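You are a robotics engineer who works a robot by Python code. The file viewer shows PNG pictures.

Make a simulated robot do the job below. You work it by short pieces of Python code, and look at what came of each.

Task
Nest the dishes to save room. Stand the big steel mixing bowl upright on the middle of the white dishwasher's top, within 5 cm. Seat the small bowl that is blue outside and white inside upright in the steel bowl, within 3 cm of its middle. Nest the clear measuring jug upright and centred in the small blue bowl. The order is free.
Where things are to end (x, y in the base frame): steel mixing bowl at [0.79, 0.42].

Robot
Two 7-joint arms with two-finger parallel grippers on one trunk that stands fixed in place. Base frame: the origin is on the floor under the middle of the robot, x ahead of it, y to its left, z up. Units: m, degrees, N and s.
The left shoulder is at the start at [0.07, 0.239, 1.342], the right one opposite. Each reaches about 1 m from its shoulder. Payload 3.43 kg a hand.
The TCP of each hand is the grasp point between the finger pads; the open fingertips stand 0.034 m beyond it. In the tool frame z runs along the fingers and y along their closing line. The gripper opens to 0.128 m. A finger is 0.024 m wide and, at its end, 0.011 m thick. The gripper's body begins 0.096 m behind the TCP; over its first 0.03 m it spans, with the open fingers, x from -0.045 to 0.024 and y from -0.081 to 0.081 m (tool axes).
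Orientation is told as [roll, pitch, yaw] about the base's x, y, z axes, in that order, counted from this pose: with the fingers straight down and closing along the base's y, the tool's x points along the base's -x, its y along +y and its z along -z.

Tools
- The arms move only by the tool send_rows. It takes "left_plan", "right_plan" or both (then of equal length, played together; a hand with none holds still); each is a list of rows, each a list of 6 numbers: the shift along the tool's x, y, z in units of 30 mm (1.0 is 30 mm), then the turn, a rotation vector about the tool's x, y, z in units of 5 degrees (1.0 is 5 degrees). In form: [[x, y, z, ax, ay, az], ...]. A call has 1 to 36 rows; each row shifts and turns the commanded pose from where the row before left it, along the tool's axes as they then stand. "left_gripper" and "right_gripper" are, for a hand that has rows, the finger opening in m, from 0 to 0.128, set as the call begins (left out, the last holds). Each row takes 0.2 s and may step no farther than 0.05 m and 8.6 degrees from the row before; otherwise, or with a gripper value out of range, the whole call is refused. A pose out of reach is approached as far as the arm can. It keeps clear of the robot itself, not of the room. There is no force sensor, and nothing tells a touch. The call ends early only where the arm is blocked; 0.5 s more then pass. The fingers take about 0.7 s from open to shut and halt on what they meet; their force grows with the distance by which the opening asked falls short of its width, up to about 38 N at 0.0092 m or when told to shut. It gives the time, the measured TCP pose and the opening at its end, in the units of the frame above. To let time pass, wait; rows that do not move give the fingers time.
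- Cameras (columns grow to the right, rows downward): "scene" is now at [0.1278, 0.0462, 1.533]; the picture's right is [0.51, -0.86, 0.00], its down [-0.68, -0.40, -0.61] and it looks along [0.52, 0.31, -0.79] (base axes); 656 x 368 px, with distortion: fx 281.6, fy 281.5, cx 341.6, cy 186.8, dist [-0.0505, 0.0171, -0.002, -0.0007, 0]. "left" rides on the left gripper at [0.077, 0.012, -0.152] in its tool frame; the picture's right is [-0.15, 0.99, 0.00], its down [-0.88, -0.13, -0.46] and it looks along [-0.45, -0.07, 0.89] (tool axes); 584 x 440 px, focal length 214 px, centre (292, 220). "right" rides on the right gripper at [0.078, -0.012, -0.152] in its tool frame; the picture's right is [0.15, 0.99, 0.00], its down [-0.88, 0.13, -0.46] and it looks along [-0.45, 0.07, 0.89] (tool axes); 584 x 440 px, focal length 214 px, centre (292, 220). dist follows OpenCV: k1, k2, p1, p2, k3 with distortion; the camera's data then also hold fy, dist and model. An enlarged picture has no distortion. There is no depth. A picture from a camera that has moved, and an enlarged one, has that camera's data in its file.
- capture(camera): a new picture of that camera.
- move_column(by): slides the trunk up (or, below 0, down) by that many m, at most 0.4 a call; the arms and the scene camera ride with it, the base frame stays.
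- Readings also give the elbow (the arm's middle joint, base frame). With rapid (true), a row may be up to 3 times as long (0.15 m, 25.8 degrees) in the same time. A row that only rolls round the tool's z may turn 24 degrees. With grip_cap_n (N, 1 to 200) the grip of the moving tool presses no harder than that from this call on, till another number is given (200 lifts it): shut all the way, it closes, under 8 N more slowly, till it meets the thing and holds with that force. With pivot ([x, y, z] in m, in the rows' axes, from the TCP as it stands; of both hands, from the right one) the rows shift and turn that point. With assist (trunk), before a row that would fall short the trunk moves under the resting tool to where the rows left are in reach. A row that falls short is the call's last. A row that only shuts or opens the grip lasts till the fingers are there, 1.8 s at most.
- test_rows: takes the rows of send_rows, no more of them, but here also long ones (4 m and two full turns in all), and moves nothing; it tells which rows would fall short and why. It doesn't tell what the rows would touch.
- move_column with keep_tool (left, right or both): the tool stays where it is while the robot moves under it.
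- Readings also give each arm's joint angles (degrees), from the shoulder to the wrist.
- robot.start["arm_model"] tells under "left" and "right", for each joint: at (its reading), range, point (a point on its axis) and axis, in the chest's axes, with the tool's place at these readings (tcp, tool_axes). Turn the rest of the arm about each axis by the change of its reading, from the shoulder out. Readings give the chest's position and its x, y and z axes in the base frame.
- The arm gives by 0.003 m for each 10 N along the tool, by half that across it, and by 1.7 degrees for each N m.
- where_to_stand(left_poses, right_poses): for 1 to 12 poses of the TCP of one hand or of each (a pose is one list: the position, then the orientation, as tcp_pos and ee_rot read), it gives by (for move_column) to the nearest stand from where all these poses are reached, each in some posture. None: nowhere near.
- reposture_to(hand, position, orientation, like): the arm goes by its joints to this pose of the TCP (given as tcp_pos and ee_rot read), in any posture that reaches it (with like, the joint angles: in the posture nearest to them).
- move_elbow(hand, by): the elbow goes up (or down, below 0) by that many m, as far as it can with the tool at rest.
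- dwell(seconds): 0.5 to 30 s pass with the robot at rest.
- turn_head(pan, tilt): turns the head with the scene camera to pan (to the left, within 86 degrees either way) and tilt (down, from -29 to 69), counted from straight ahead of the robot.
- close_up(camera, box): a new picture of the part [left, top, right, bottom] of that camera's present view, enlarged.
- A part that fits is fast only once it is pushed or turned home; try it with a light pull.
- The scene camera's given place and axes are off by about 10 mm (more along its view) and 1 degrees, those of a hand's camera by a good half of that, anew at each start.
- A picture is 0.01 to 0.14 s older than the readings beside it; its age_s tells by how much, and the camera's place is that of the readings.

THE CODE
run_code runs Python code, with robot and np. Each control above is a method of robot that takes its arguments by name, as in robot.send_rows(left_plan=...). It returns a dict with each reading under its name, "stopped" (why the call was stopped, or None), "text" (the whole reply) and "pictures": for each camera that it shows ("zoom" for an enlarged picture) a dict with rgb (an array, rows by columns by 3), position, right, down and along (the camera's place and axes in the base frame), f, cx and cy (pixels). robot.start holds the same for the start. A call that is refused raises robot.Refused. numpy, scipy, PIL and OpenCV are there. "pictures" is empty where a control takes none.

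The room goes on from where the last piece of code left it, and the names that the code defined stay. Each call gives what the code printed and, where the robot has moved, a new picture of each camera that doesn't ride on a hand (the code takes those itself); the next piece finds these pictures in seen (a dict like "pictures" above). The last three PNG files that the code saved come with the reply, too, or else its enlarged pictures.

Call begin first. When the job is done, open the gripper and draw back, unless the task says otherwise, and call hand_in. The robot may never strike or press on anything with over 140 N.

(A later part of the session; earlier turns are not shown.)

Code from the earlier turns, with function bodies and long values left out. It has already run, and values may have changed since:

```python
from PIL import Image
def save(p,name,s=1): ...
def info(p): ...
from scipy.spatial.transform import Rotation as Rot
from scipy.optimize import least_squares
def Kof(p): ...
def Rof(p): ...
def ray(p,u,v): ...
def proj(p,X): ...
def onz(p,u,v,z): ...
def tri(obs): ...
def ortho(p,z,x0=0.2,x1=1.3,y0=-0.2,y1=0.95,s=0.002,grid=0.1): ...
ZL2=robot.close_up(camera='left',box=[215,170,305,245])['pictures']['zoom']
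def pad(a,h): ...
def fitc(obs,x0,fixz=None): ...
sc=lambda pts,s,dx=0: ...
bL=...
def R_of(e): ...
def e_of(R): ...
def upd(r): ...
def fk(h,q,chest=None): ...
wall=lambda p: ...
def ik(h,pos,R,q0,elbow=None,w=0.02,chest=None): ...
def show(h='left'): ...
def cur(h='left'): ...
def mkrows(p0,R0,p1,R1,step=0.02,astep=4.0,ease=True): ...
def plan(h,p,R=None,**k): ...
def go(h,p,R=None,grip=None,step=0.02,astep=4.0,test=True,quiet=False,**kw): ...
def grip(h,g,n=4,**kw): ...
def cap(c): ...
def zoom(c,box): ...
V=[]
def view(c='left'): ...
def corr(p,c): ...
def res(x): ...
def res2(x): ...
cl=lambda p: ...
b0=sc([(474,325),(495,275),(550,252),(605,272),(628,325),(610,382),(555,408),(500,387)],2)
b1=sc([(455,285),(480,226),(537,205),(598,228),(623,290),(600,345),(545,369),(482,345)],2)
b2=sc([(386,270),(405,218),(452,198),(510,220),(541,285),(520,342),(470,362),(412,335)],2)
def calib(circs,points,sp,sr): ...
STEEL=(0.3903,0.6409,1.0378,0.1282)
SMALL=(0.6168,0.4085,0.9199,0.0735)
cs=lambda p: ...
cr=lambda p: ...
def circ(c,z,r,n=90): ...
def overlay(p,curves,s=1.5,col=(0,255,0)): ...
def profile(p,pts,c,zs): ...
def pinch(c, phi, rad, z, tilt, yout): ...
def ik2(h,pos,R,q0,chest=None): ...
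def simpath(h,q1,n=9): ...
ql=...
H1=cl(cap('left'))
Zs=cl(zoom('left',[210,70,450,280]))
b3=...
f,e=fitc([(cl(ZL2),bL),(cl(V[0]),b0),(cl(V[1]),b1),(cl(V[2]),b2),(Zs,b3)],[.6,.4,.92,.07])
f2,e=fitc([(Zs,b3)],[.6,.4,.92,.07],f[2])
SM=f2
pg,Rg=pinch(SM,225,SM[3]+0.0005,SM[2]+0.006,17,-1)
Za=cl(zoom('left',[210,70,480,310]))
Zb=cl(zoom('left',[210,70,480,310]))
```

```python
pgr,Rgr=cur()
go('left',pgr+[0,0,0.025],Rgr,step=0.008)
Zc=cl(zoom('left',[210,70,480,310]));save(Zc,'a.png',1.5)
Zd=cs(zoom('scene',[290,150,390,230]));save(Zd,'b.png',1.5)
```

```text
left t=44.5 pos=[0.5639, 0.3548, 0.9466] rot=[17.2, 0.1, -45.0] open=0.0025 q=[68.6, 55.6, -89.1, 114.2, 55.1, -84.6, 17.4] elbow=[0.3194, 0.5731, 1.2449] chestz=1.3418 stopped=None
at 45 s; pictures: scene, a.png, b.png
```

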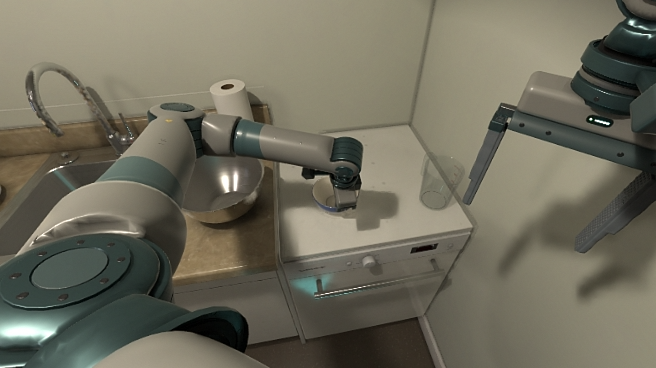

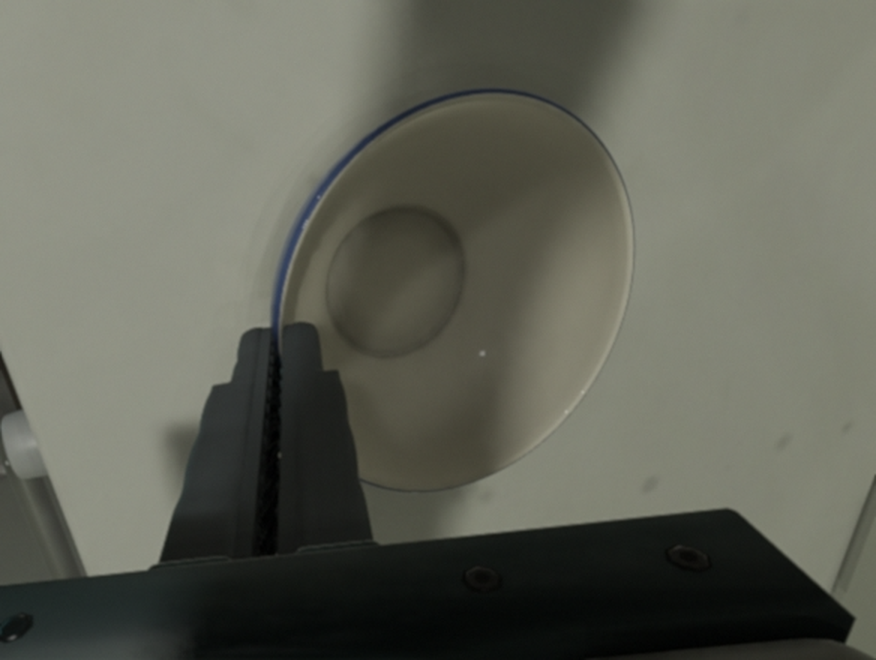

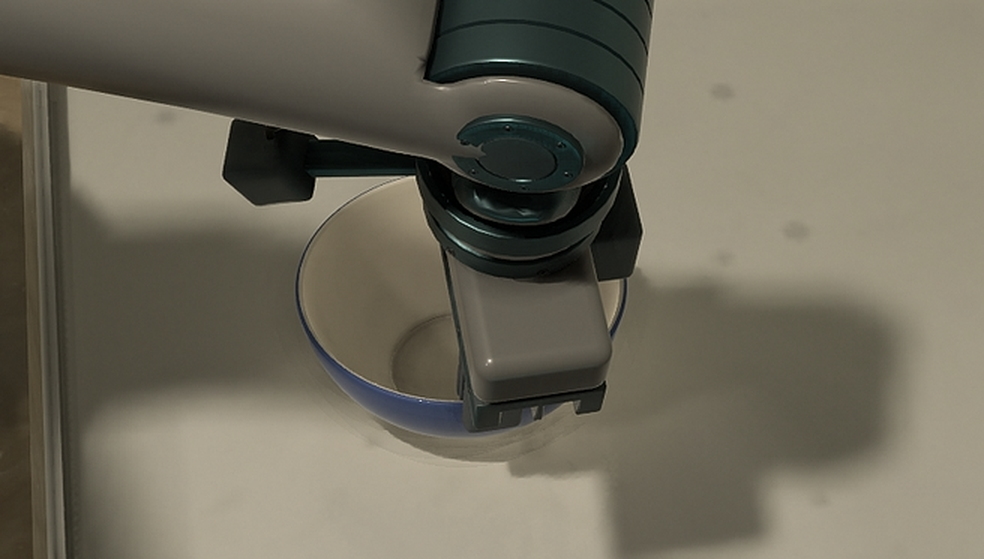

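```python
def fit3(obs,x0,r):
    # circle of known radius r, free centre and tilt
    def res(q):
        n=np.array([q[3],q[4],1.]);n/=np.linalg.norm(n);o=[]
        for p,pts in obs:
            for u,v in pts:
                c,d=ray(p,u,v);X=c+d*((q[:3]-c)@n)/(d@n);o.append(np.linalg.norm(X-q[:3])-r)
        return o
    s=least_squares(res,list(x0[:3])+[0,0]);return s.x[:3].round(4),np.degrees(np.arctan(s.x[3:])).round(1),round(float(np.sqrt(np.mean(s.fun**2))),5)
rc=sc([(277,315),(290,255),(325,190),(380,133),(440,101),(495,90),(560,105),(610,155),(635,245),(620,330),(575,410),(500,472),(420,491),(362,481)],1.5)
rb=sc([(284,360),(295,290),(335,205),(400,135),(470,95),(530,85),(600,104),(655,160),(682,250),(665,345),(615,428),(530,500),(440,529),(395,524)],1.5)
print('before',fit3([(Zs,b3)],SM,0.0739));print('shut',fit3([(Zb,rb)],SM,0.0739));print('lifted',fit3([(Zc,rc)],SM,0.0739))
Ze=cl(zoom('left',[255,160,365,270]));save(Ze,'a.png',2)
save(Zb,'b.png',1);im=Image.fromarray(Zb['rgb']).crop((130,180,290,330)).resize((960,900),Image.LANCZOS);im.save('b.png')
```

```text
before (array([0.6159, 0.4076, 0.9165]), array([1.4, 0.3]), 0.00036)
shut (array([0.6171, 0.4079, 0.9152]), array([ 0.5, -0.2]), 0.00051)
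lifted (array([0.6217, 0.4116, 0.9155]), array([0.3, 0.6]), 0.00029)
at 45 s; pictures: a.png, b.png
```

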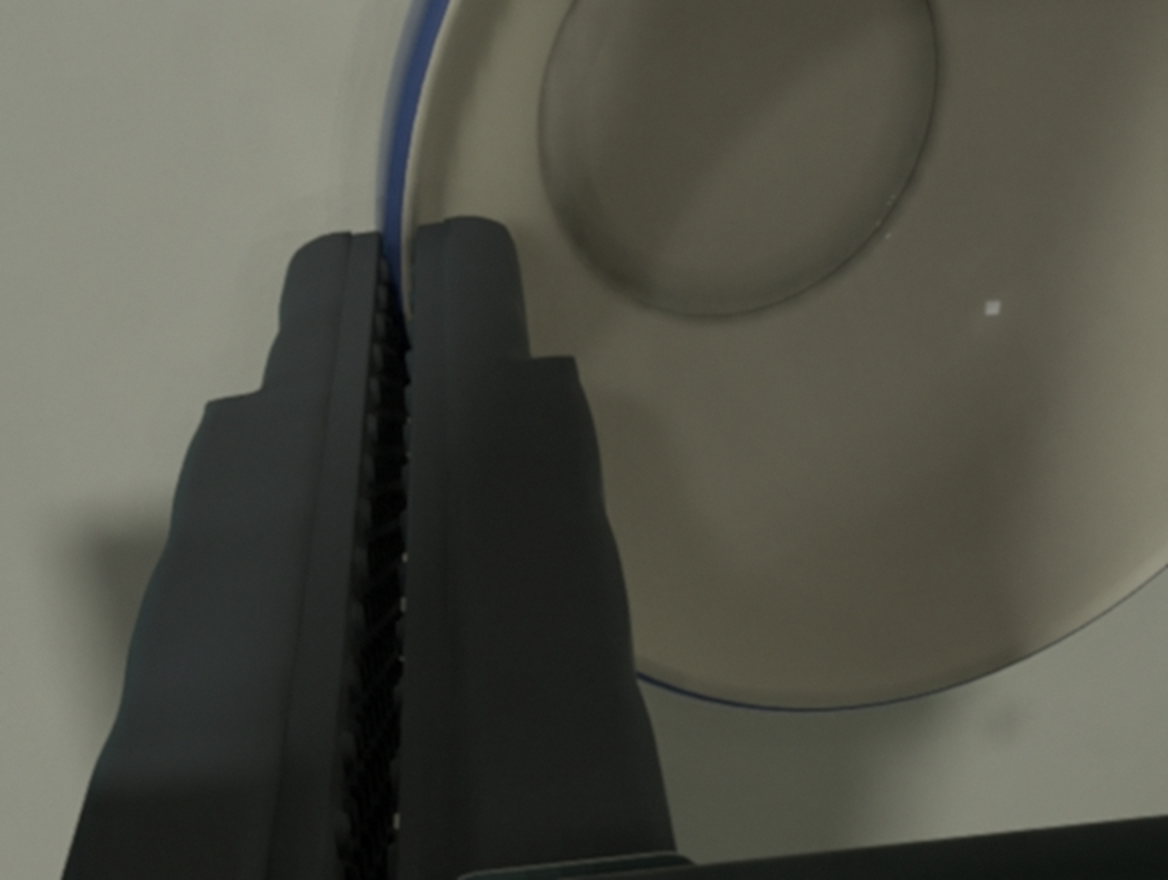

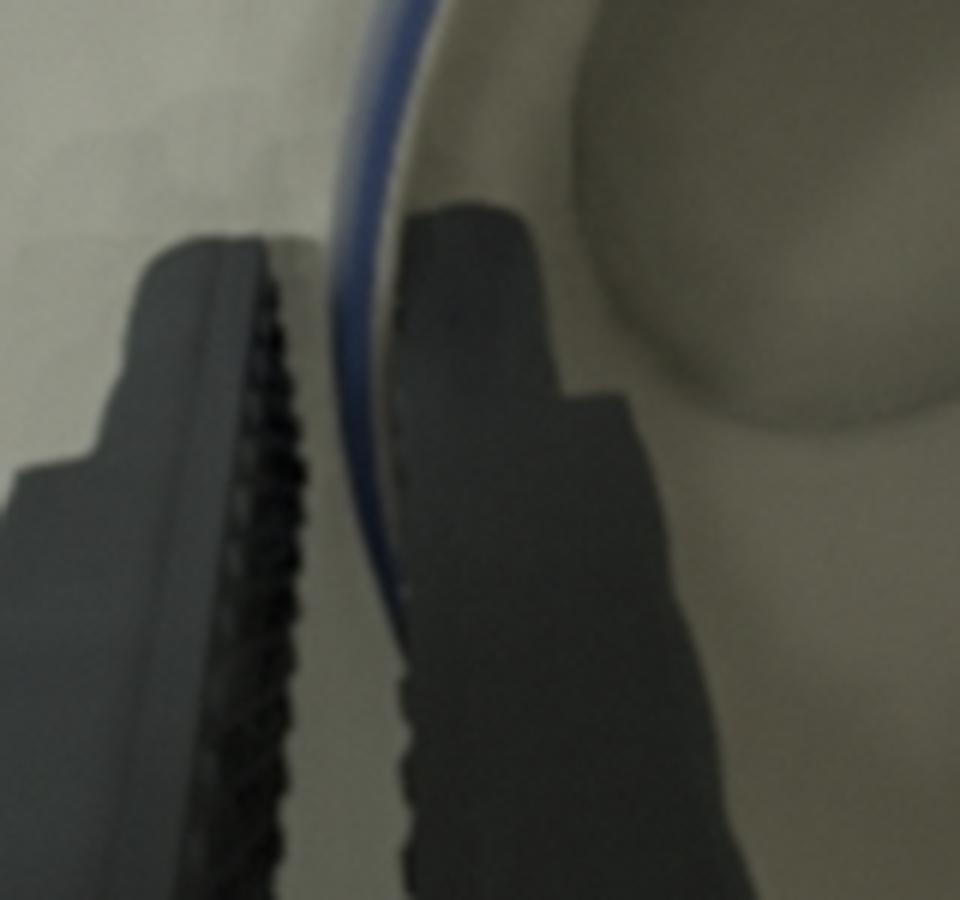

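```python
grip('left',0.03,n=3,grip_cap_n=200)
SM=np.array([0.6217,0.4116,0.9152,0.0739])
pg,Rg=pinch(SM,225,0.0735,SM[2]+0.007,8,-1)
go('left',pg+[0,0,0.02],Rg,step=0.01)
go('left',pg,Rg,step=0.01)
Za=cl(zoom('left',[210,70,480,310]))
for i in range(3): grip('left',0.0,n=3)
Zb=cl(zoom('left',[210,70,480,310]))
Image.fromarray(np.hstack([Za['rgb'],Zb['rgb']])).save('a.png')
Ze=cl(zoom('left',[255,160,365,270]));save(Ze,'b.png',2)
```

```text
left t=45.5 pos=[0.5641, 0.3553, 0.9463] rot=[16.9, 0.1, -45.0] open=0.0301 q=[68.6, 55.6, -89.1, 114.1, 55.2, -84.5, 17.3] elbow=[0.3189, 0.5737, 1.2473] chestz=1.3418 stopped=None
left t=46.8 pos=[0.5702, 0.3597, 0.9433] rot=[8.6, 0.1, -45.0] open=0.0301 q=[68.8, 56.2, -87.0, 108.0, 65.4, -81.1, 9.3] elbow=[0.3175, 0.5793, 1.2473] chestz=1.3418 stopped=None
left t=48.1 pos=[0.5688, 0.3586, 0.921] rot=[7.6, -0.2, -45.0] open=0.0301 q=[66.8, 55.8, -87.2, 106.4, 64.7, -78.8, 8.7] elbow=[0.317, 0.5741, 1.2385] chestz=1.3418 stopped=None
left t=49.0 pos=[0.5692, 0.3586, 0.9214] rot=[7.8, -0.2, -45.1] open=0.0111 q=[66.8, 55.8, -87.3, 106.5, 64.5, -78.9, 8.8] elbow=[0.317, 0.5741, 1.2385] chestz=1.3418 stopped=None
left t=49.7 pos=[0.5691, 0.3586, 0.9214] rot=[7.8, -0.2, -45.1] open=0.0111 q=[66.8, 55.8, -87.3, 106.5, 64.4, -78.9, 8.8] elbow=[0.317, 0.5741, 1.2385] chestz=1.3418 stopped=None
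left t=50.4 pos=[0.5691, 0.3586, 0.9214] rot=[7.8, -0.2, -45.1] open=0.0111 q=[66.8, 55.8, -87.3, 106.5, 64.4, -78.9, 8.8] elbow=[0.317, 0.5741, 1.2385] chestz=1.3418 stopped=None
at 50 s; pictures: scene, a.png, b.png
```

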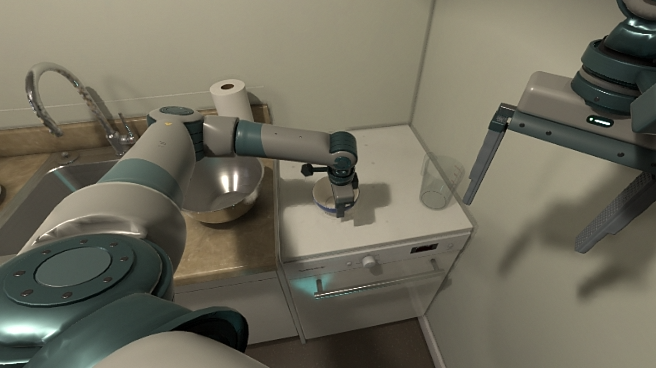

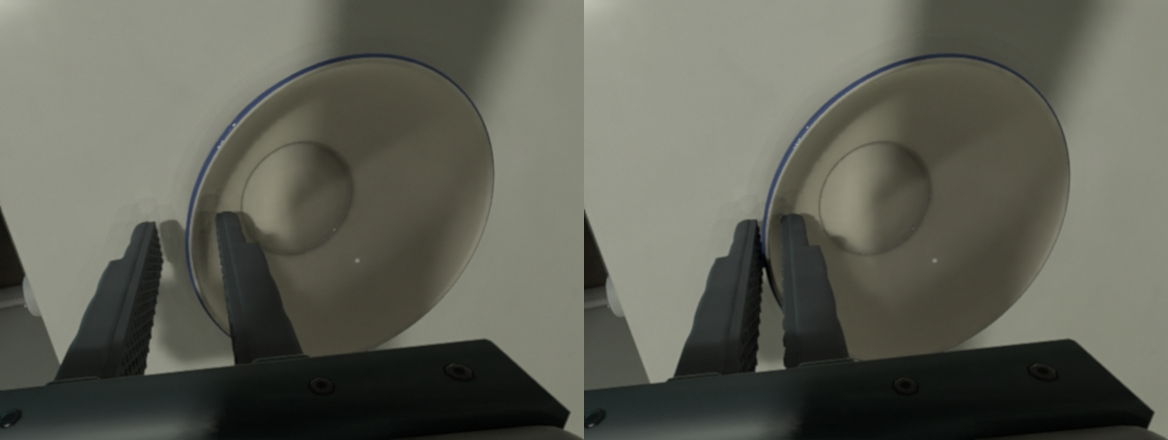

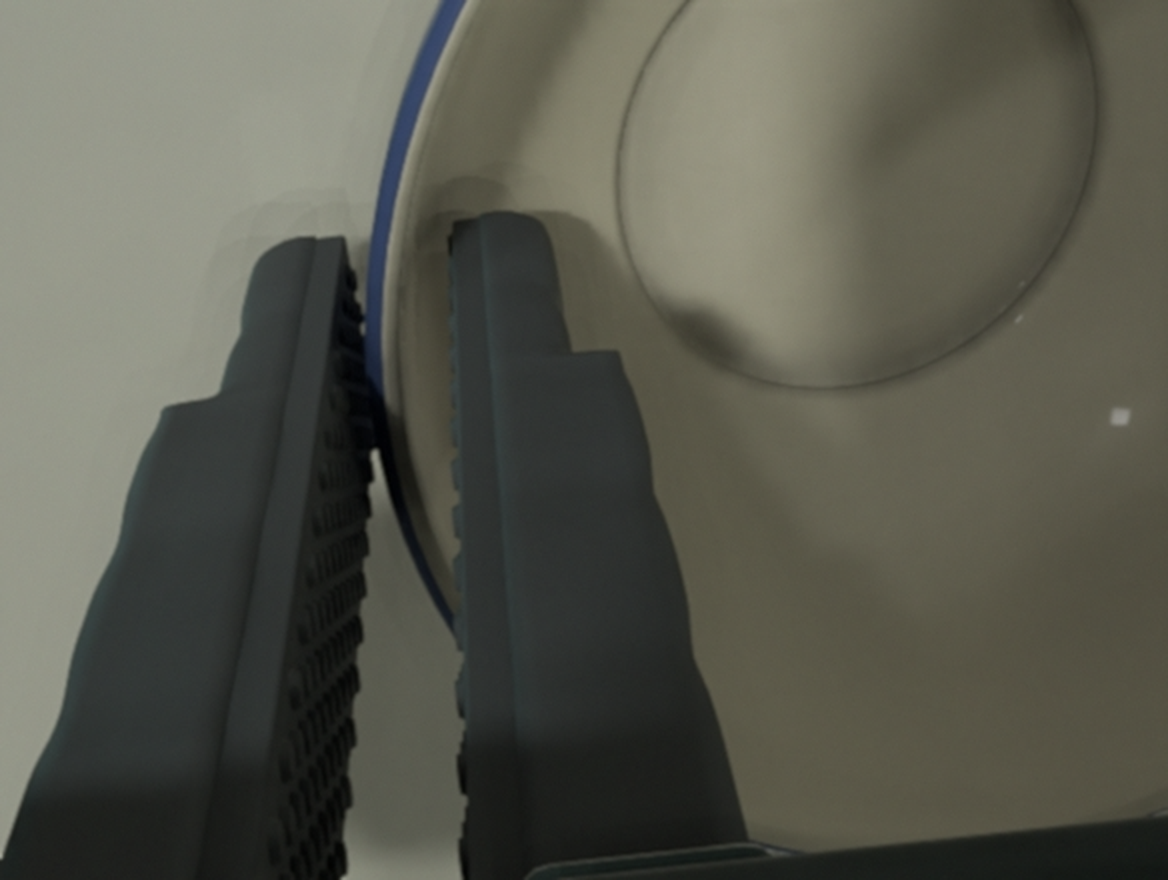

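```python
pgr,Rgr=cur()
go('left',pgr+[0,0,0.010],Rgr,step=0.005)
Zc=cl(zoom('left',[210,70,480,310]))
upd(robot.dwell(seconds=1.5));show()
Zd=cl(zoom('left',[210,70,480,310]))
Image.fromarray(np.vstack([np.hstack([Zb['rgb'],Zc['rgb']]),np.hstack([Zd['rgb'],(0.5*Zd['rgb']+0.5*Zb['rgb']).astype(np.uint8)])])).save('a.png')
```

```text
left t=51.8 pos=[0.5698, 0.3598, 0.9311] rot=[7.6, -0.2, -45.0] open=0.0106 q=[67.5, 56.0, -86.8, 106.9, 65.3, -79.8, 8.7] elbow=[0.3177, 0.5777, 1.2443] chestz=1.3418 stopped=None
left t=53.3 pos=[0.57, 0.3596, 0.9312] rot=[7.7, -0.1, -45.0] open=0.0105 q=[67.5, 56.0, -86.8, 106.9, 65.3, -79.9, 8.8] elbow=[0.3177, 0.5777, 1.2443] chestz=1.3418 stopped=None
at 53 s; pictures: scene, a.png
```

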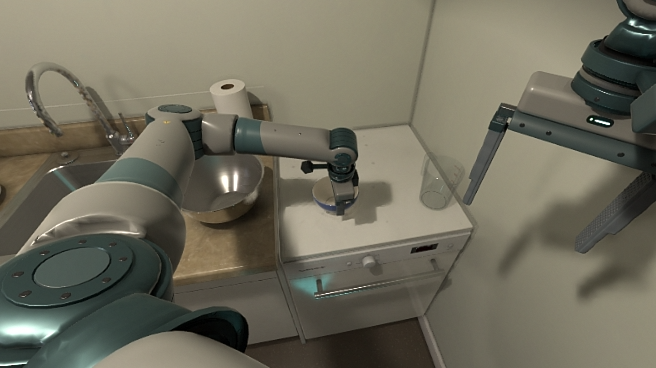

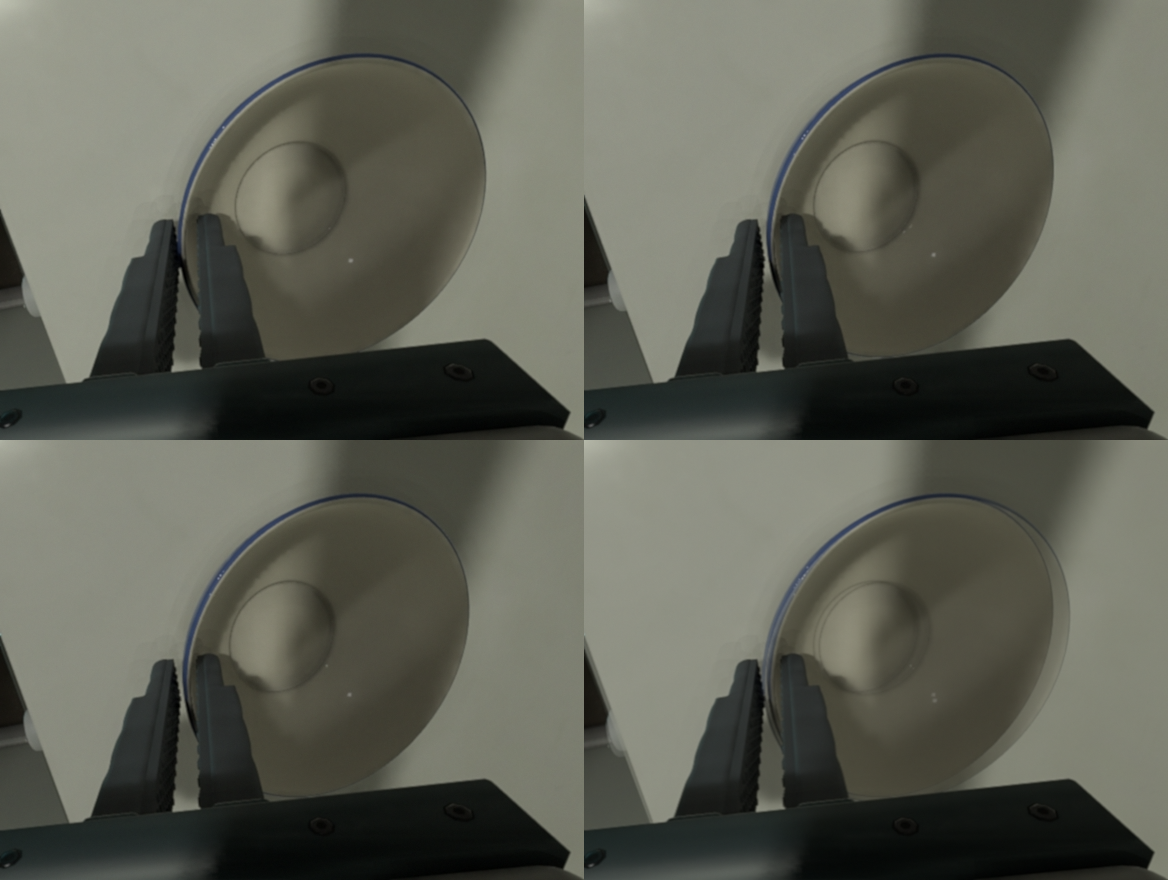

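```python
from scipy.ndimage import map_coordinates,gaussian_filter
def circ3(c,tl,r,n=90):
    nn=np.array([np.tan(np.radians(tl[0])),np.tan(np.radians(tl[1])),1.]);nn/=np.linalg.norm(nn)
    a=np.cross([0,1,0],nn);a/=np.linalg.norm(a);b=np.cross(nn,a);t=np.linspace(0,2*np.pi,n)
    return np.array(c[:3])+r*(np.outer(np.cos(t),a)+np.outer(np.sin(t),b))
def fit3r(obs,x0,r,tl=(0,0)):
    def res(q):
        n=np.array([q[3],q[4],1.]);n/=np.linalg.norm(n);o=[]
        for p,pts in obs:
            pts=np.array(pts);D=np.c_[(pts[:,0]-p['cx'])/p['f'],(pts[:,1]-p['cy'])/p['f'],np.ones(len(pts))]@Rof(p);c=np.array(p['position'])
            X=c+D*(((q[:3]-c)@n)/(D@n))[:,None];o+=list(np.linalg.norm(X-q[:3],axis=1)-r)
        return np.array(o)
    s=least_squares(res,list(x0[:3])+list(np.tan(np.radians(tl))),loss='cauchy',f_scale=0.0005)
    return s.x[:3].round(4),np.degrees(np.arctan(s.x[3:])).round(1),int((np.abs(s.fun)<0.0007).sum())
def bluerim(p,c,tl=(0,0),r=0.0735,ws=(25,10,5)):
    im=p['rgb'].astype(float);br=gaussian_filter(np.log(im[...,2]+5)-np.log(im[...,0]+5),0.8);g=gaussian_filter(im.mean(2),0.8)
    for w in ws:
        uv=proj(p,circ3(c,tl,r,121))[:-1];m=uv.mean(0);pts=[]
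        for i in range(len(uv)):
            t=uv[(i+1)%len(uv)]-uv[i-1];n=np.array([t[1],-t[0]]);n/=np.linalg.norm(n)
            if n@(uv[i]-m)<0:n=-n
            ss=np.arange(-w,w+.01,0.25);Q=uv[i]+ss[:,None]*n
            if Q.min()<1 or Q[:,0].max()>im.shape[1]-2 or Q[:,1].max()>im.shape[0]-2: continue
            b=map_coordinates(br,[Q[:,1],Q[:,0]],order=1);gg=map_coordinates(g,[Q[:,1],Q[:,0]],order=1)
            if np.percentile(gg,60)<50: continue
            d=np.gradient(b);k=d.argmax()
            if d[k]>0.004: pts.append(Q[k])
        c,tl,n=fit3r([(p,pts)],c,r,tl)
    return c,tl,n
print(bluerim(Za,SM),bluerim(Zb,SM),bluerim(Zd,SM),sep='\n')
c,tl,_=bluerim(Zd,SM)
for dz in (0.016,0.022):
    go('left',pgr+[0,0,dz],Rgr,step=0.004)
    Zd=cl(zoom('left',[210,70,480,310]));c,tl,n=bluerim(Zd,c,tl);print(c,tl,n)
Image.fromarray(overlay(Zd,[circ3(c,tl,0.0735)],2)).save('a.png')
```

```text
(array([0.6219, 0.411 , 0.913 ]), array([0.1, 0.6]), 94)
(array([0.6195, 0.408 , 0.9158]), array([0.3, 0.6]), 88)
(array([0.6207, 0.411 , 0.9165]), array([4. , 4.4]), 97)
left t=54.2 pos=[0.5694, 0.3594, 0.9365] rot=[7.8, -0.2, -45.1] open=0.0103 q=[67.8, 56.3, -86.6, 107.6, 65.5, -80.4, 8.8] elbow=[0.3175, 0.5771, 1.2432] chestz=1.3418 stopped=None
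[0.6212 0.4116 0.9187] [6.5 6.9] 102
left t=55.3 pos=[0.5692, 0.3575, 0.9431] rot=[7.1, -0.1, -45.1] open=0.0096 q=[69.7, 56.4, -87.8, 107.6, 67.2, -80.2, 8.8] elbow=[0.3149, 0.578, 1.2492] chestz=1.3401 stopped=None
[0.6212 0.4101 0.923 ] [7.9 8.1] 103
at 55 s; pictures: scene, a.png
```

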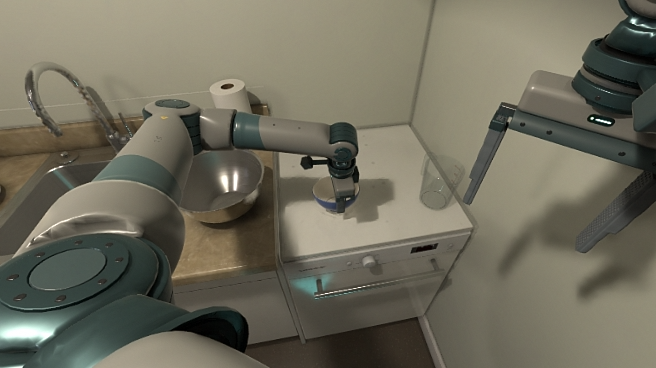

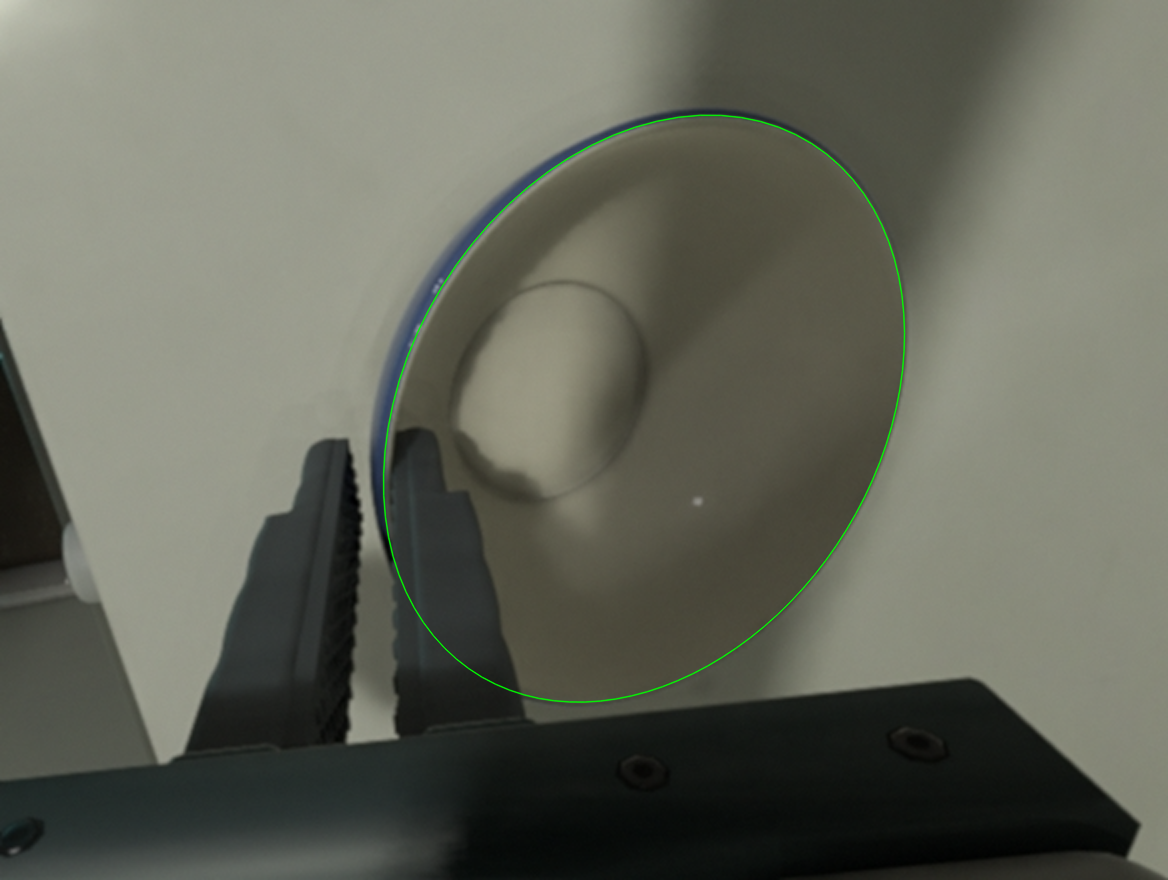

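```python
def inhand(c,tl):
    p,R=cur();nn=np.array([np.tan(np.radians(tl[0])),np.tan(np.radians(tl[1])),1.]);nn/=np.linalg.norm(nn)
    return (R.T@(c-p)).round(4),(R.T@nn).round(3)
def chk(box=[210,70,480,310]):
    global c,tl,Zd
    Zd=cl(zoom('left',box));c,tl,n=bluerim(Zd,c,tl);print('  bowl',c,tl,n,'in hand',inhand(c,tl))
chk()
upd(robot.dwell(seconds=2));show();chk()
go('left',pgr+[0,0,0.028],Rgr,step=0.004);chk()
upd(robot.dwell(seconds=2));show();chk()
```

```text
bowl [0.6212 0.4101 0.9231] [7.9 8.1] 101 in hand (array([0.0006, 0.0709, 0.029 ]), array([ 0.001,  0.315, -0.949]))
left t=57.3 pos=[0.5693, 0.3576, 0.9429] rot=[7.1, -0.1, -45.1] open=0.0096 q=[69.6, 56.4, -87.8, 107.6, 67.2, -80.2, 8.8] elbow=[0.3149, 0.578, 1.2492] chestz=1.3402 stopped=None
  bowl [0.6214 0.4103 0.9225] [7.8 8.2] 105 in hand (array([0.0006, 0.071 , 0.0294]), array([ 0.004,  0.315, -0.949]))
left t=59.1 pos=[0.567, 0.3583, 0.95] rot=[7.7, -0.3, -45.1] open=0.0097 q=[70.1, 56.8, -87.5, 108.9, 67.1, -81.0, 9.3] elbow=[0.3189, 0.5813, 1.2538] chestz=1.3402 stopped=None
  bowl [0.6214 0.4102 0.932 ] [7.4 7.8] 103 in hand (array([-0.0015,  0.0721,  0.0279]), array([ 0.   ,  0.315, -0.949]))
left t=61.1 pos=[0.5668, 0.3584, 0.9497] rot=[7.6, -0.3, -45.2] open=0.0097 q=[70.1, 56.9, -87.5, 108.9, 67.1, -81.0, 9.3] elbow=[0.3165, 0.5809, 1.2528] chestz=1.3402 stopped=None
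  bowl [0.6213 0.4105 0.9317] [7.4 7.9] 105 in hand (array([-0.0013,  0.0723,  0.0278]), array([ 0.002,  0.315, -0.949]))
at 61 s; pictures: scene, 102_zoom.png, 105_zoom.png, 107_zoom.png
```

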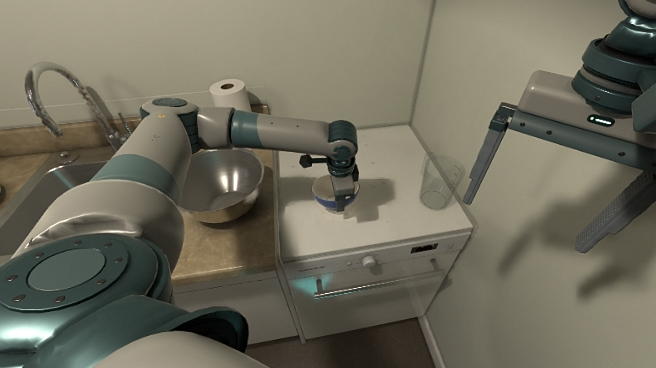

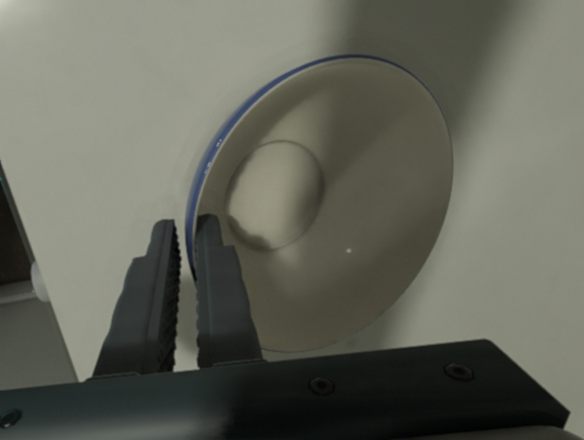

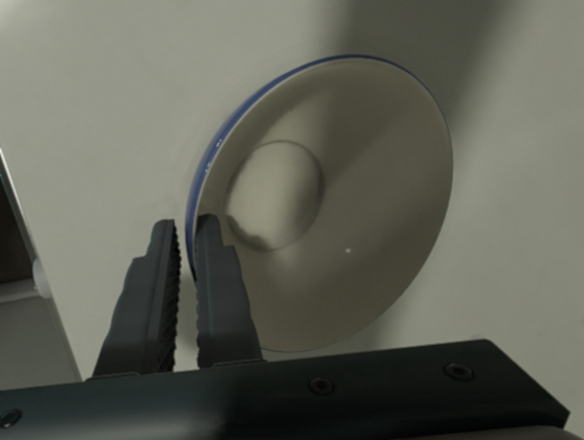

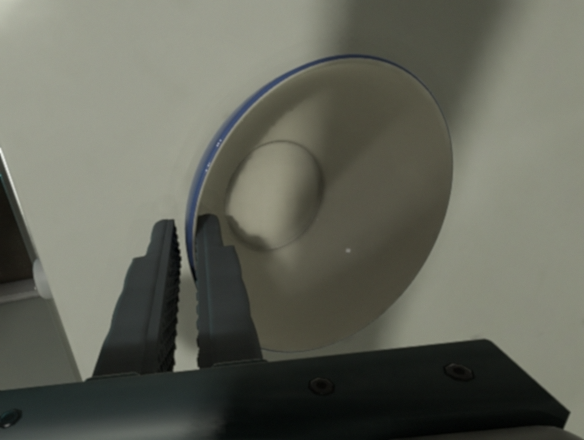

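```python
def level_pose(cin,nin,ctarget,yaw=None):
    # tool pose that makes the held thing upright with its reference point at ctarget
    p,R=cur();n=R@np.array(nin,float);n/=np.linalg.norm(n);ax=np.cross(n,[0,0,1.])
    R2=Rot.from_rotvec(ax/max(np.linalg.norm(ax),1e-9)*np.arcsin(np.linalg.norm(ax))).as_matrix()@R
    if yaw is not None: R2=Rot.from_euler('z',yaw-e_of(R2)[2],degrees=True).as_matrix()@R2
    return np.array(ctarget)-R2@np.array(cin),R2
cin=np.array([-0.0005,0.0715,0.0285]);nin=np.array([0,0.315,-0.949])
def pred():
    global c,tl
    p,R=cur();c=p+R@cin;n=R@nin;tl=np.degrees(np.arctan(n[:2]/n[2]))
go('left',*level_pose(cin,nin,[0.621,0.410,0.930]),step=0.006,astep=1.5);pred();chk()
go('left',*level_pose(cin,nin,[0.56,0.39,0.928]),step=0.008,astep=1.5);pred();chk()
go('left',*level_pose(cin,nin,[0.56,0.39,0.9145]),step=0.004,astep=1.5);pred();chk()
Image.fromarray(overlay(Zd,[circ3(c,tl,0.0735)],1.5)).save('a.png')
```

```text
left t=63.4 pos=[0.5659, 0.3565, 0.9351] rot=[18.9, -0.2, -45.2] open=0.0097 q=[68.1, 55.2, -90.5, 114.1, 52.2, -83.9, 18.6] elbow=[0.3222, 0.5721, 1.2386] chestz=1.3402 stopped=None
  bowl [0.6202 0.4092 0.9316] [-0.3 -0. ] 61 in hand (array([-0.0009,  0.0704,  0.0278]), array([ 0.   ,  0.32 , -0.947]))
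left t=66.0 pos=[0.5053, 0.3353, 0.9332] rot=[18.6, 0.2, -45.1] open=0.0097 q=[65.1, 56.7, -91.0, 124.6, 49.2, -88.5, 26.5] elbow=[0.3104, 0.5794, 1.2303] chestz=1.3402 stopped=None
  bowl [0.5593 0.3893 0.9285] [-0.2  0.1] 59 in hand (array([0.0001, 0.0709, 0.0288]), array([ 0.007,  0.318, -0.948]))
left t=67.7 pos=[0.5061, 0.3366, 0.9186] rot=[18.6, 0.2, -45.2] open=0.0097 q=[63.8, 56.5, -91.4, 123.3, 47.8, -87.1, 26.4] elbow=[0.3068, 0.5816, 1.2249] chestz=1.3408 stopped=None
  bowl [0.5599 0.3906 0.9147] [0.1 0. ] 60 in hand (array([0.0004, 0.071 , 0.028 ]), array([ 0.002,  0.32 , -0.947]))
at 68 s; pictures: scene, a.png
```

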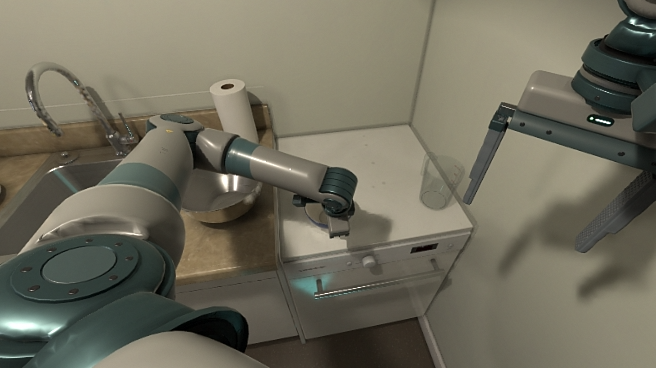

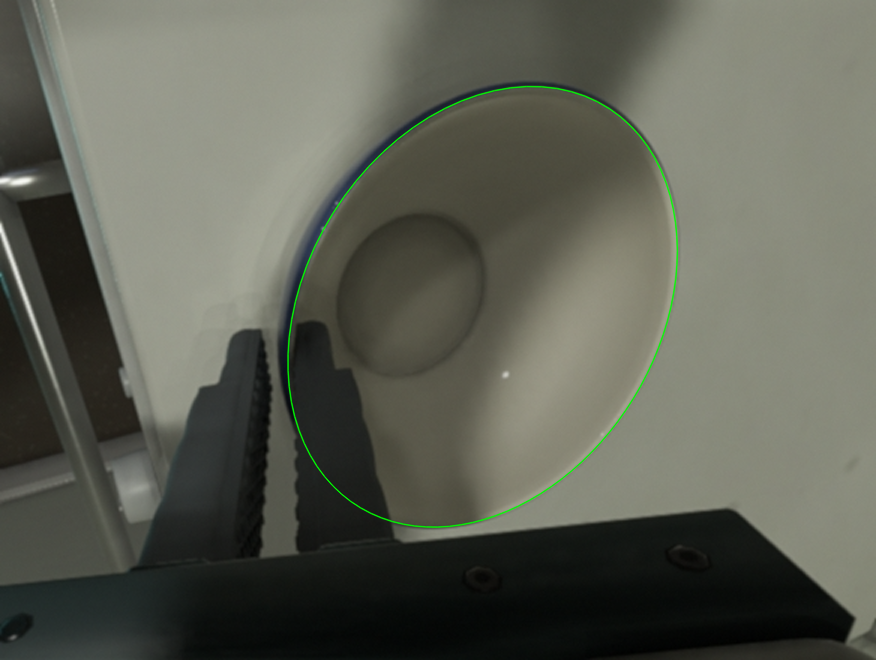

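```python
p,R=cur();go('left',p+[0,0,-0.001],R);chk()
grip('left',0.035,n=4);chk()
p,R=cur();go('left',p-R[:,2]*0.055,R,step=0.012);chk()
SM=np.r_[c,0.0739]
p,R=cur();go('left',[0.49,0.36,1.14],R)
ps,Rs=pinch(STEEL,270,0.124,1.03,17,-1)
go('left',[ps[0],ps[1]-0.03,1.14],Rs,grip=0.06)
H2=cl(cap('left'))
Image.fromarray(overlay(H2,[circ(STEEL,STEEL[2],STEEL[3]),circ(STEEL,0.917,0.055)],2)).save('a.png')
```

```text
left t=67.9 pos=[0.5061, 0.3367, 0.9186] rot=[18.6, 0.1, -45.3] open=0.0097 q=[63.8, 56.5, -91.4, 123.3, 47.8, -87.0, 26.3] elbow=[0.3068, 0.5816, 1.2249] chestz=1.3407 stopped=None
  bowl [0.56   0.3908 0.9146] [-0.1  0.1] 59 in hand (array([0.0005, 0.0711, 0.0281]), array([ 0.004,  0.319, -0.948]))
left t=69.1 pos=[0.5058, 0.3381, 0.9179] rot=[18.3, 0.1, -45.2] open=0.0346 q=[63.7, 56.5, -91.4, 123.0, 47.8, -86.8, 26.2] elbow=[0.3088, 0.5767, 1.2242] chestz=1.3407 stopped=None
  bowl [0.5607 0.392  0.9151] [-0.   0.6] 69 in hand (array([-0.0004,  0.0722,  0.0268]), array([ 0.009,  0.321, -0.947]))
left t=71.1 pos=[0.4936, 0.3243, 0.9707] rot=[18.3, 0.1, -45.2] open=0.0346 q=[67.8, 56.9, -89.6, 129.2, 52.6, -92.5, 28.7] elbow=[0.3118, 0.582, 1.2462] chestz=1.3416 stopped=None
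  bowl [0.5599 0.3918 0.9139] [-0.2  0.4] 76 in hand (array([0.0011, 0.072 , 0.0836]), array([ 0.009,  0.316, -0.949]))
left t=73.7 pos=[0.49, 0.3609, 1.1398] rot=[18.3, 0.1, -45.2] open=0.0346 q=[83.7, 63.8, -78.4, 134.0, 74.8, -103.6, 21.7] elbow=[0.2878, 0.6111, 1.3254] chestz=1.3467 stopped=None
left t=76.8 pos=[0.3898, 0.4876, 1.1397] rot=[16.8, 0.0, 0.0] open=0.0598 q=[80.6, 82.9, -75.6, 135.0, 81.8, -107.5, 50.0] elbow=[0.1548, 0.6601, 1.342] chestz=1.3462 stopped=None
at 77 s; pictures: scene, a.png
```

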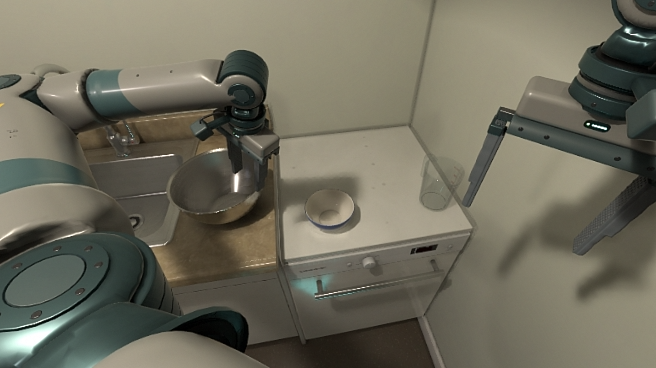

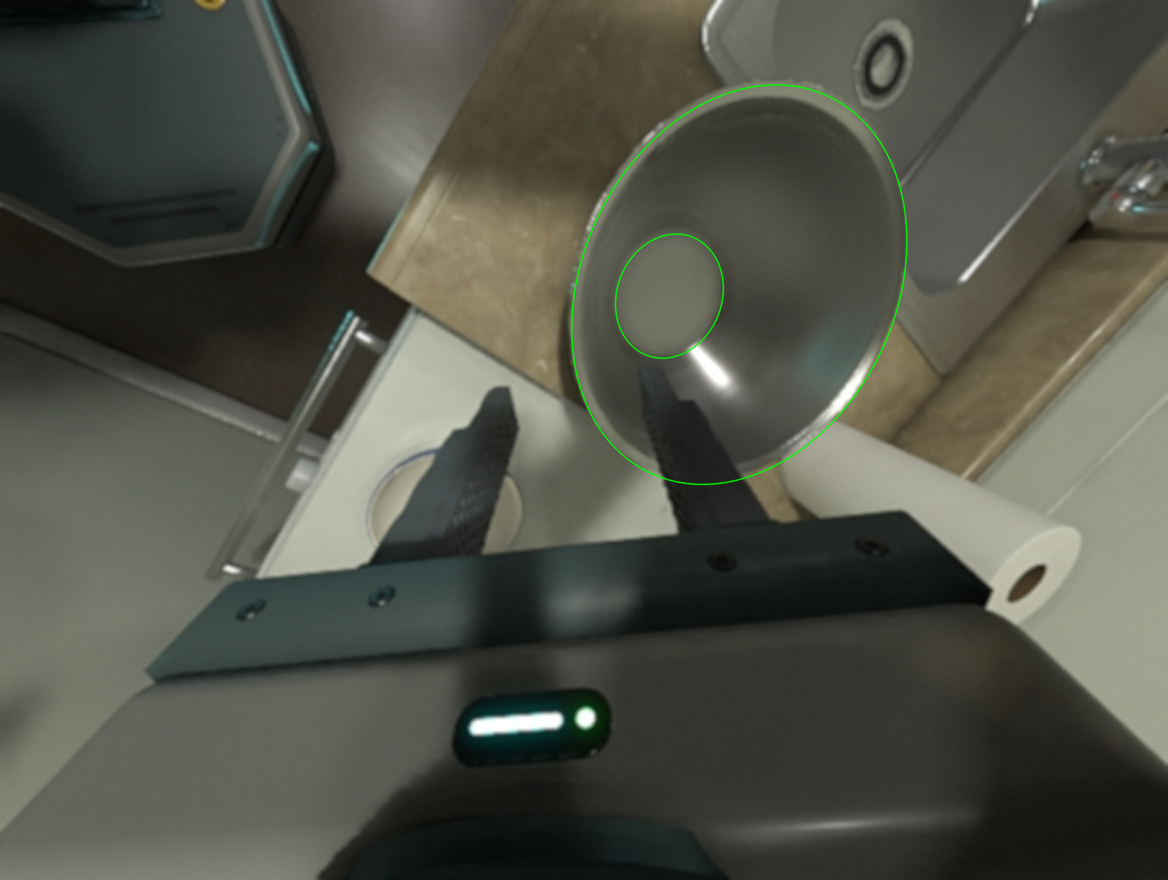

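```python
ps,Rs=pinch((0.3895,0.640),270,0.120,1.018,17,-1)
go('left',ps-Rs[:,2]*0.07,Rs,step=0.015)
Zf=cl(zoom('left',[230,0,540,280]))
go('left',ps,Rs,step=0.012)
Zg=cl(zoom('left',[200,0,584,300]))
Image.fromarray(overlay(Zf,[circ(STEEL,STEEL[2],STEEL[3])],2)).save('a.png')
save(Zg,'b.png',2)
```

```text
left t=78.3 pos=[0.3908, 0.4999, 1.0844] rot=[16.9, 0.0, 0.0] open=0.0598 q=[74.0, 84.4, -79.4, 133.8, 73.9, -100.0, 48.7] elbow=[0.143, 0.6642, 1.3311] chestz=1.3462 stopped=None
left t=80.3 pos=[0.3881, 0.5202, 1.0182] rot=[16.9, 0.1, 0.0] open=0.0598 q=[66.5, 85.0, -83.7, 130.1, 65.4, -90.6, 47.4] elbow=[0.135, 0.6629, 1.3229] chestz=1.3462 stopped=None
at 80 s; pictures: scene, a.png, b.png
```

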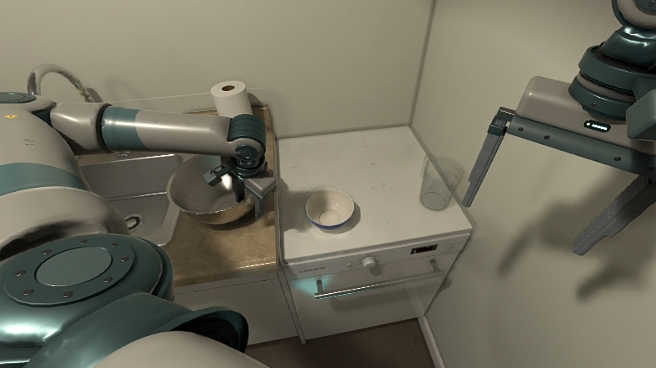

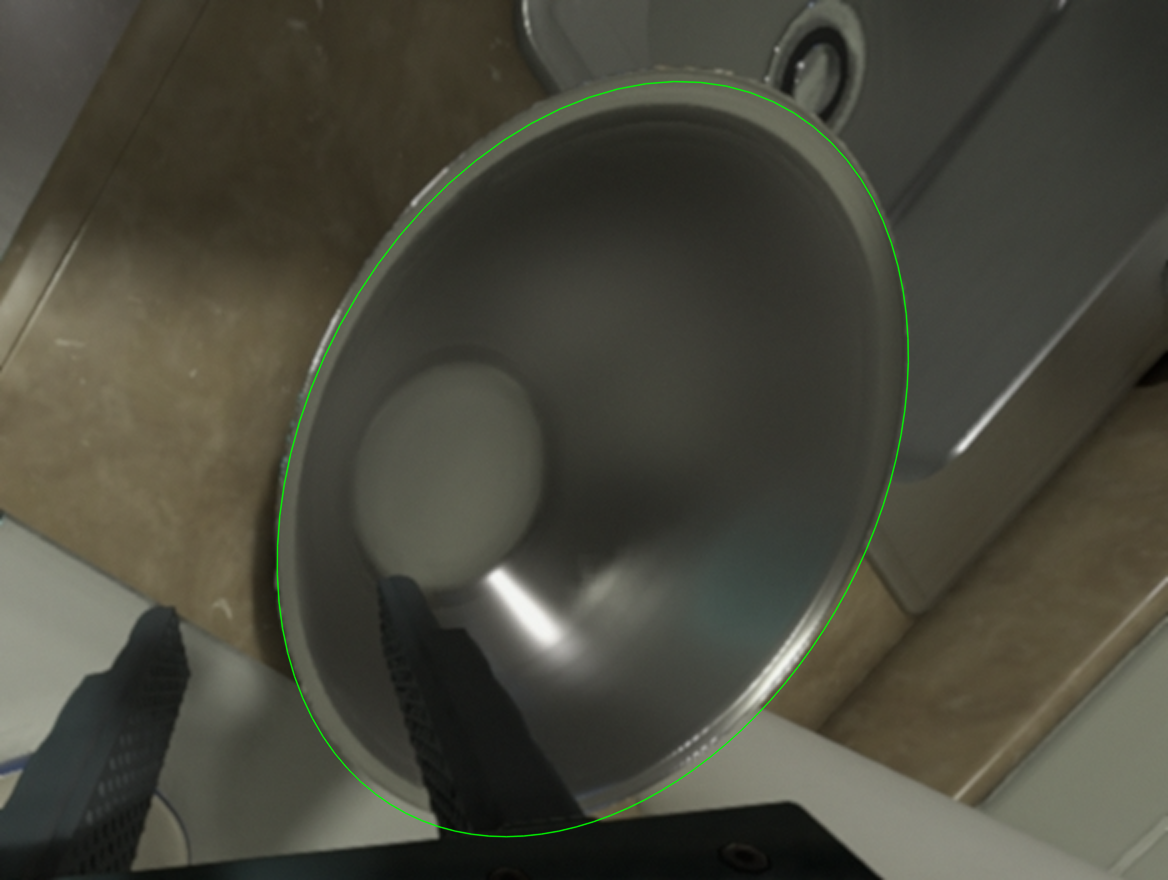

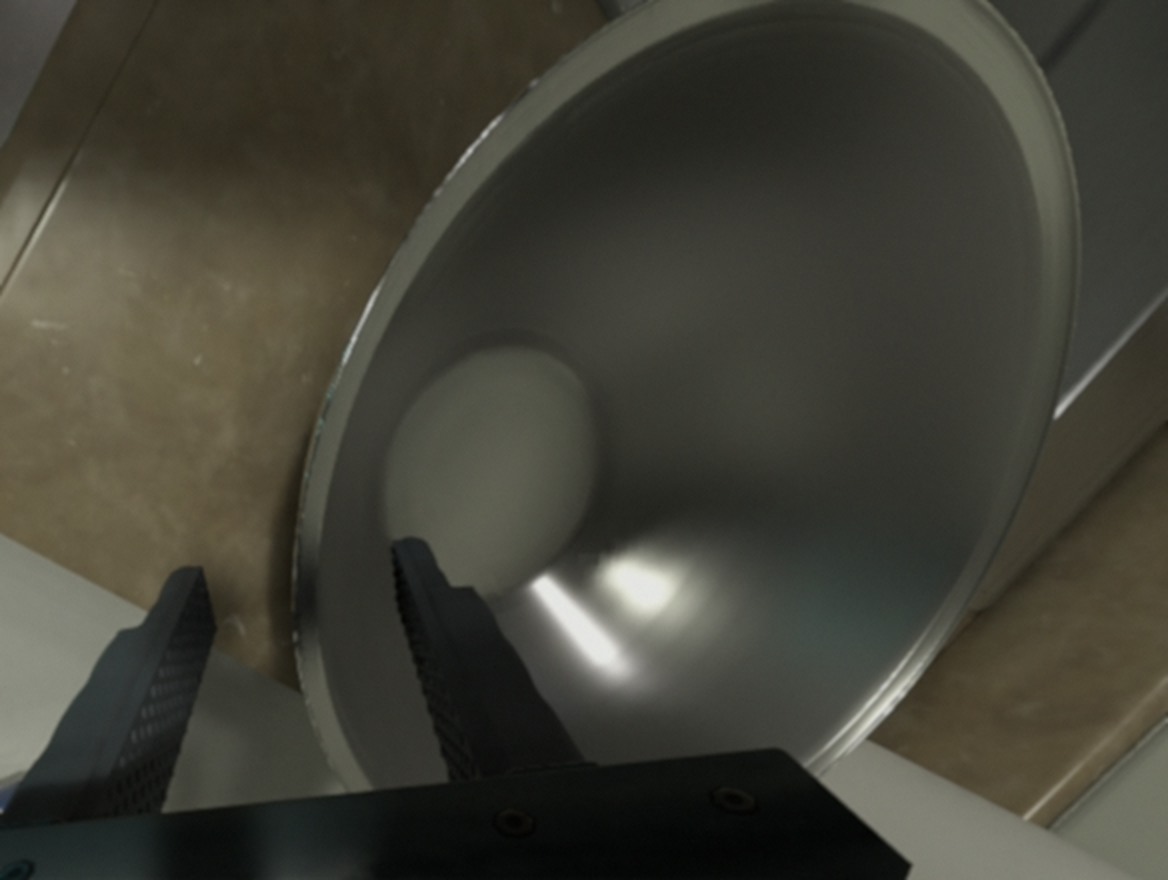

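```python
s1=sc([(275,570),(285,450),(335,315),(420,195),(535,103),(660,66),(760,80),(840,138),(893,230),(906,350),(892,480),(850,580),(790,672),(700,765),(600,815),(420,815),(350,765),(295,680)],2)
s2=sc([(292,600),(305,470),(345,350),(400,250),(495,120),(600,30),(990,0),(1045,70),(1080,210),(1057,415),(975,600),(890,715),(820,775),(335,790),(300,690)],2)
f,e=fitc([(Zf,s1),(Zg,s2)],STEEL);print(f,e, fit3([(Zg,s2)],STEEL,0.1282))
p,R=cur();go('left',[f[0],p[1],p[2]],Rs)
grip('left',0.0,n=6)
Zh=cl(zoom('left',[200,0,584,300]))
pgr,Rgr=cur()
go('left',pgr+[0,0,0.012],Rgr,step=0.004)
Zi=cl(zoom('left',[200,0,584,300]))
Image.fromarray(np.vstack([np.hstack([Zg['rgb'],Zh['rgb']]),np.hstack([Zi['rgb'],(0.5*Zi['rgb']+0.5*Zh['rgb']).astype(np.uint8)])])).save('a.png')
```

```text
[0.3891 0.643  1.0352 0.1306] 0.001 (array([0.3882, 0.6398, 1.0369]), array([ 0.1, -0.6]), 0.00087)
left t=80.9 pos=[0.3893, 0.5185, 1.0193] rot=[17.4, -0.1, 0.0] open=0.0598 q=[66.5, 84.7, -83.7, 130.2, 65.0, -91.1, 47.8] elbow=[0.1397, 0.6646, 1.3241] chestz=1.3462 stopped=None
left t=82.7 pos=[0.3898, 0.5189, 1.0181] rot=[16.4, 0.0, 0.1] open=0.0143 q=[66.4, 85.0, -83.6, 129.8, 65.7, -90.3, 47.2] elbow=[0.1366, 0.6647, 1.3216] chestz=1.3462 stopped=None
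left t=84.9 pos=[0.3901, 0.5188, 1.0302] rot=[17.5, -0.1, 0.0] open=0.0143 q=[67.3, 85.1, -82.5, 130.7, 66.3, -92.5, 47.4] elbow=[0.1359, 0.6611, 1.3215] chestz=1.3462 stopped=None
at 85 s; pictures: scene, a.png
```

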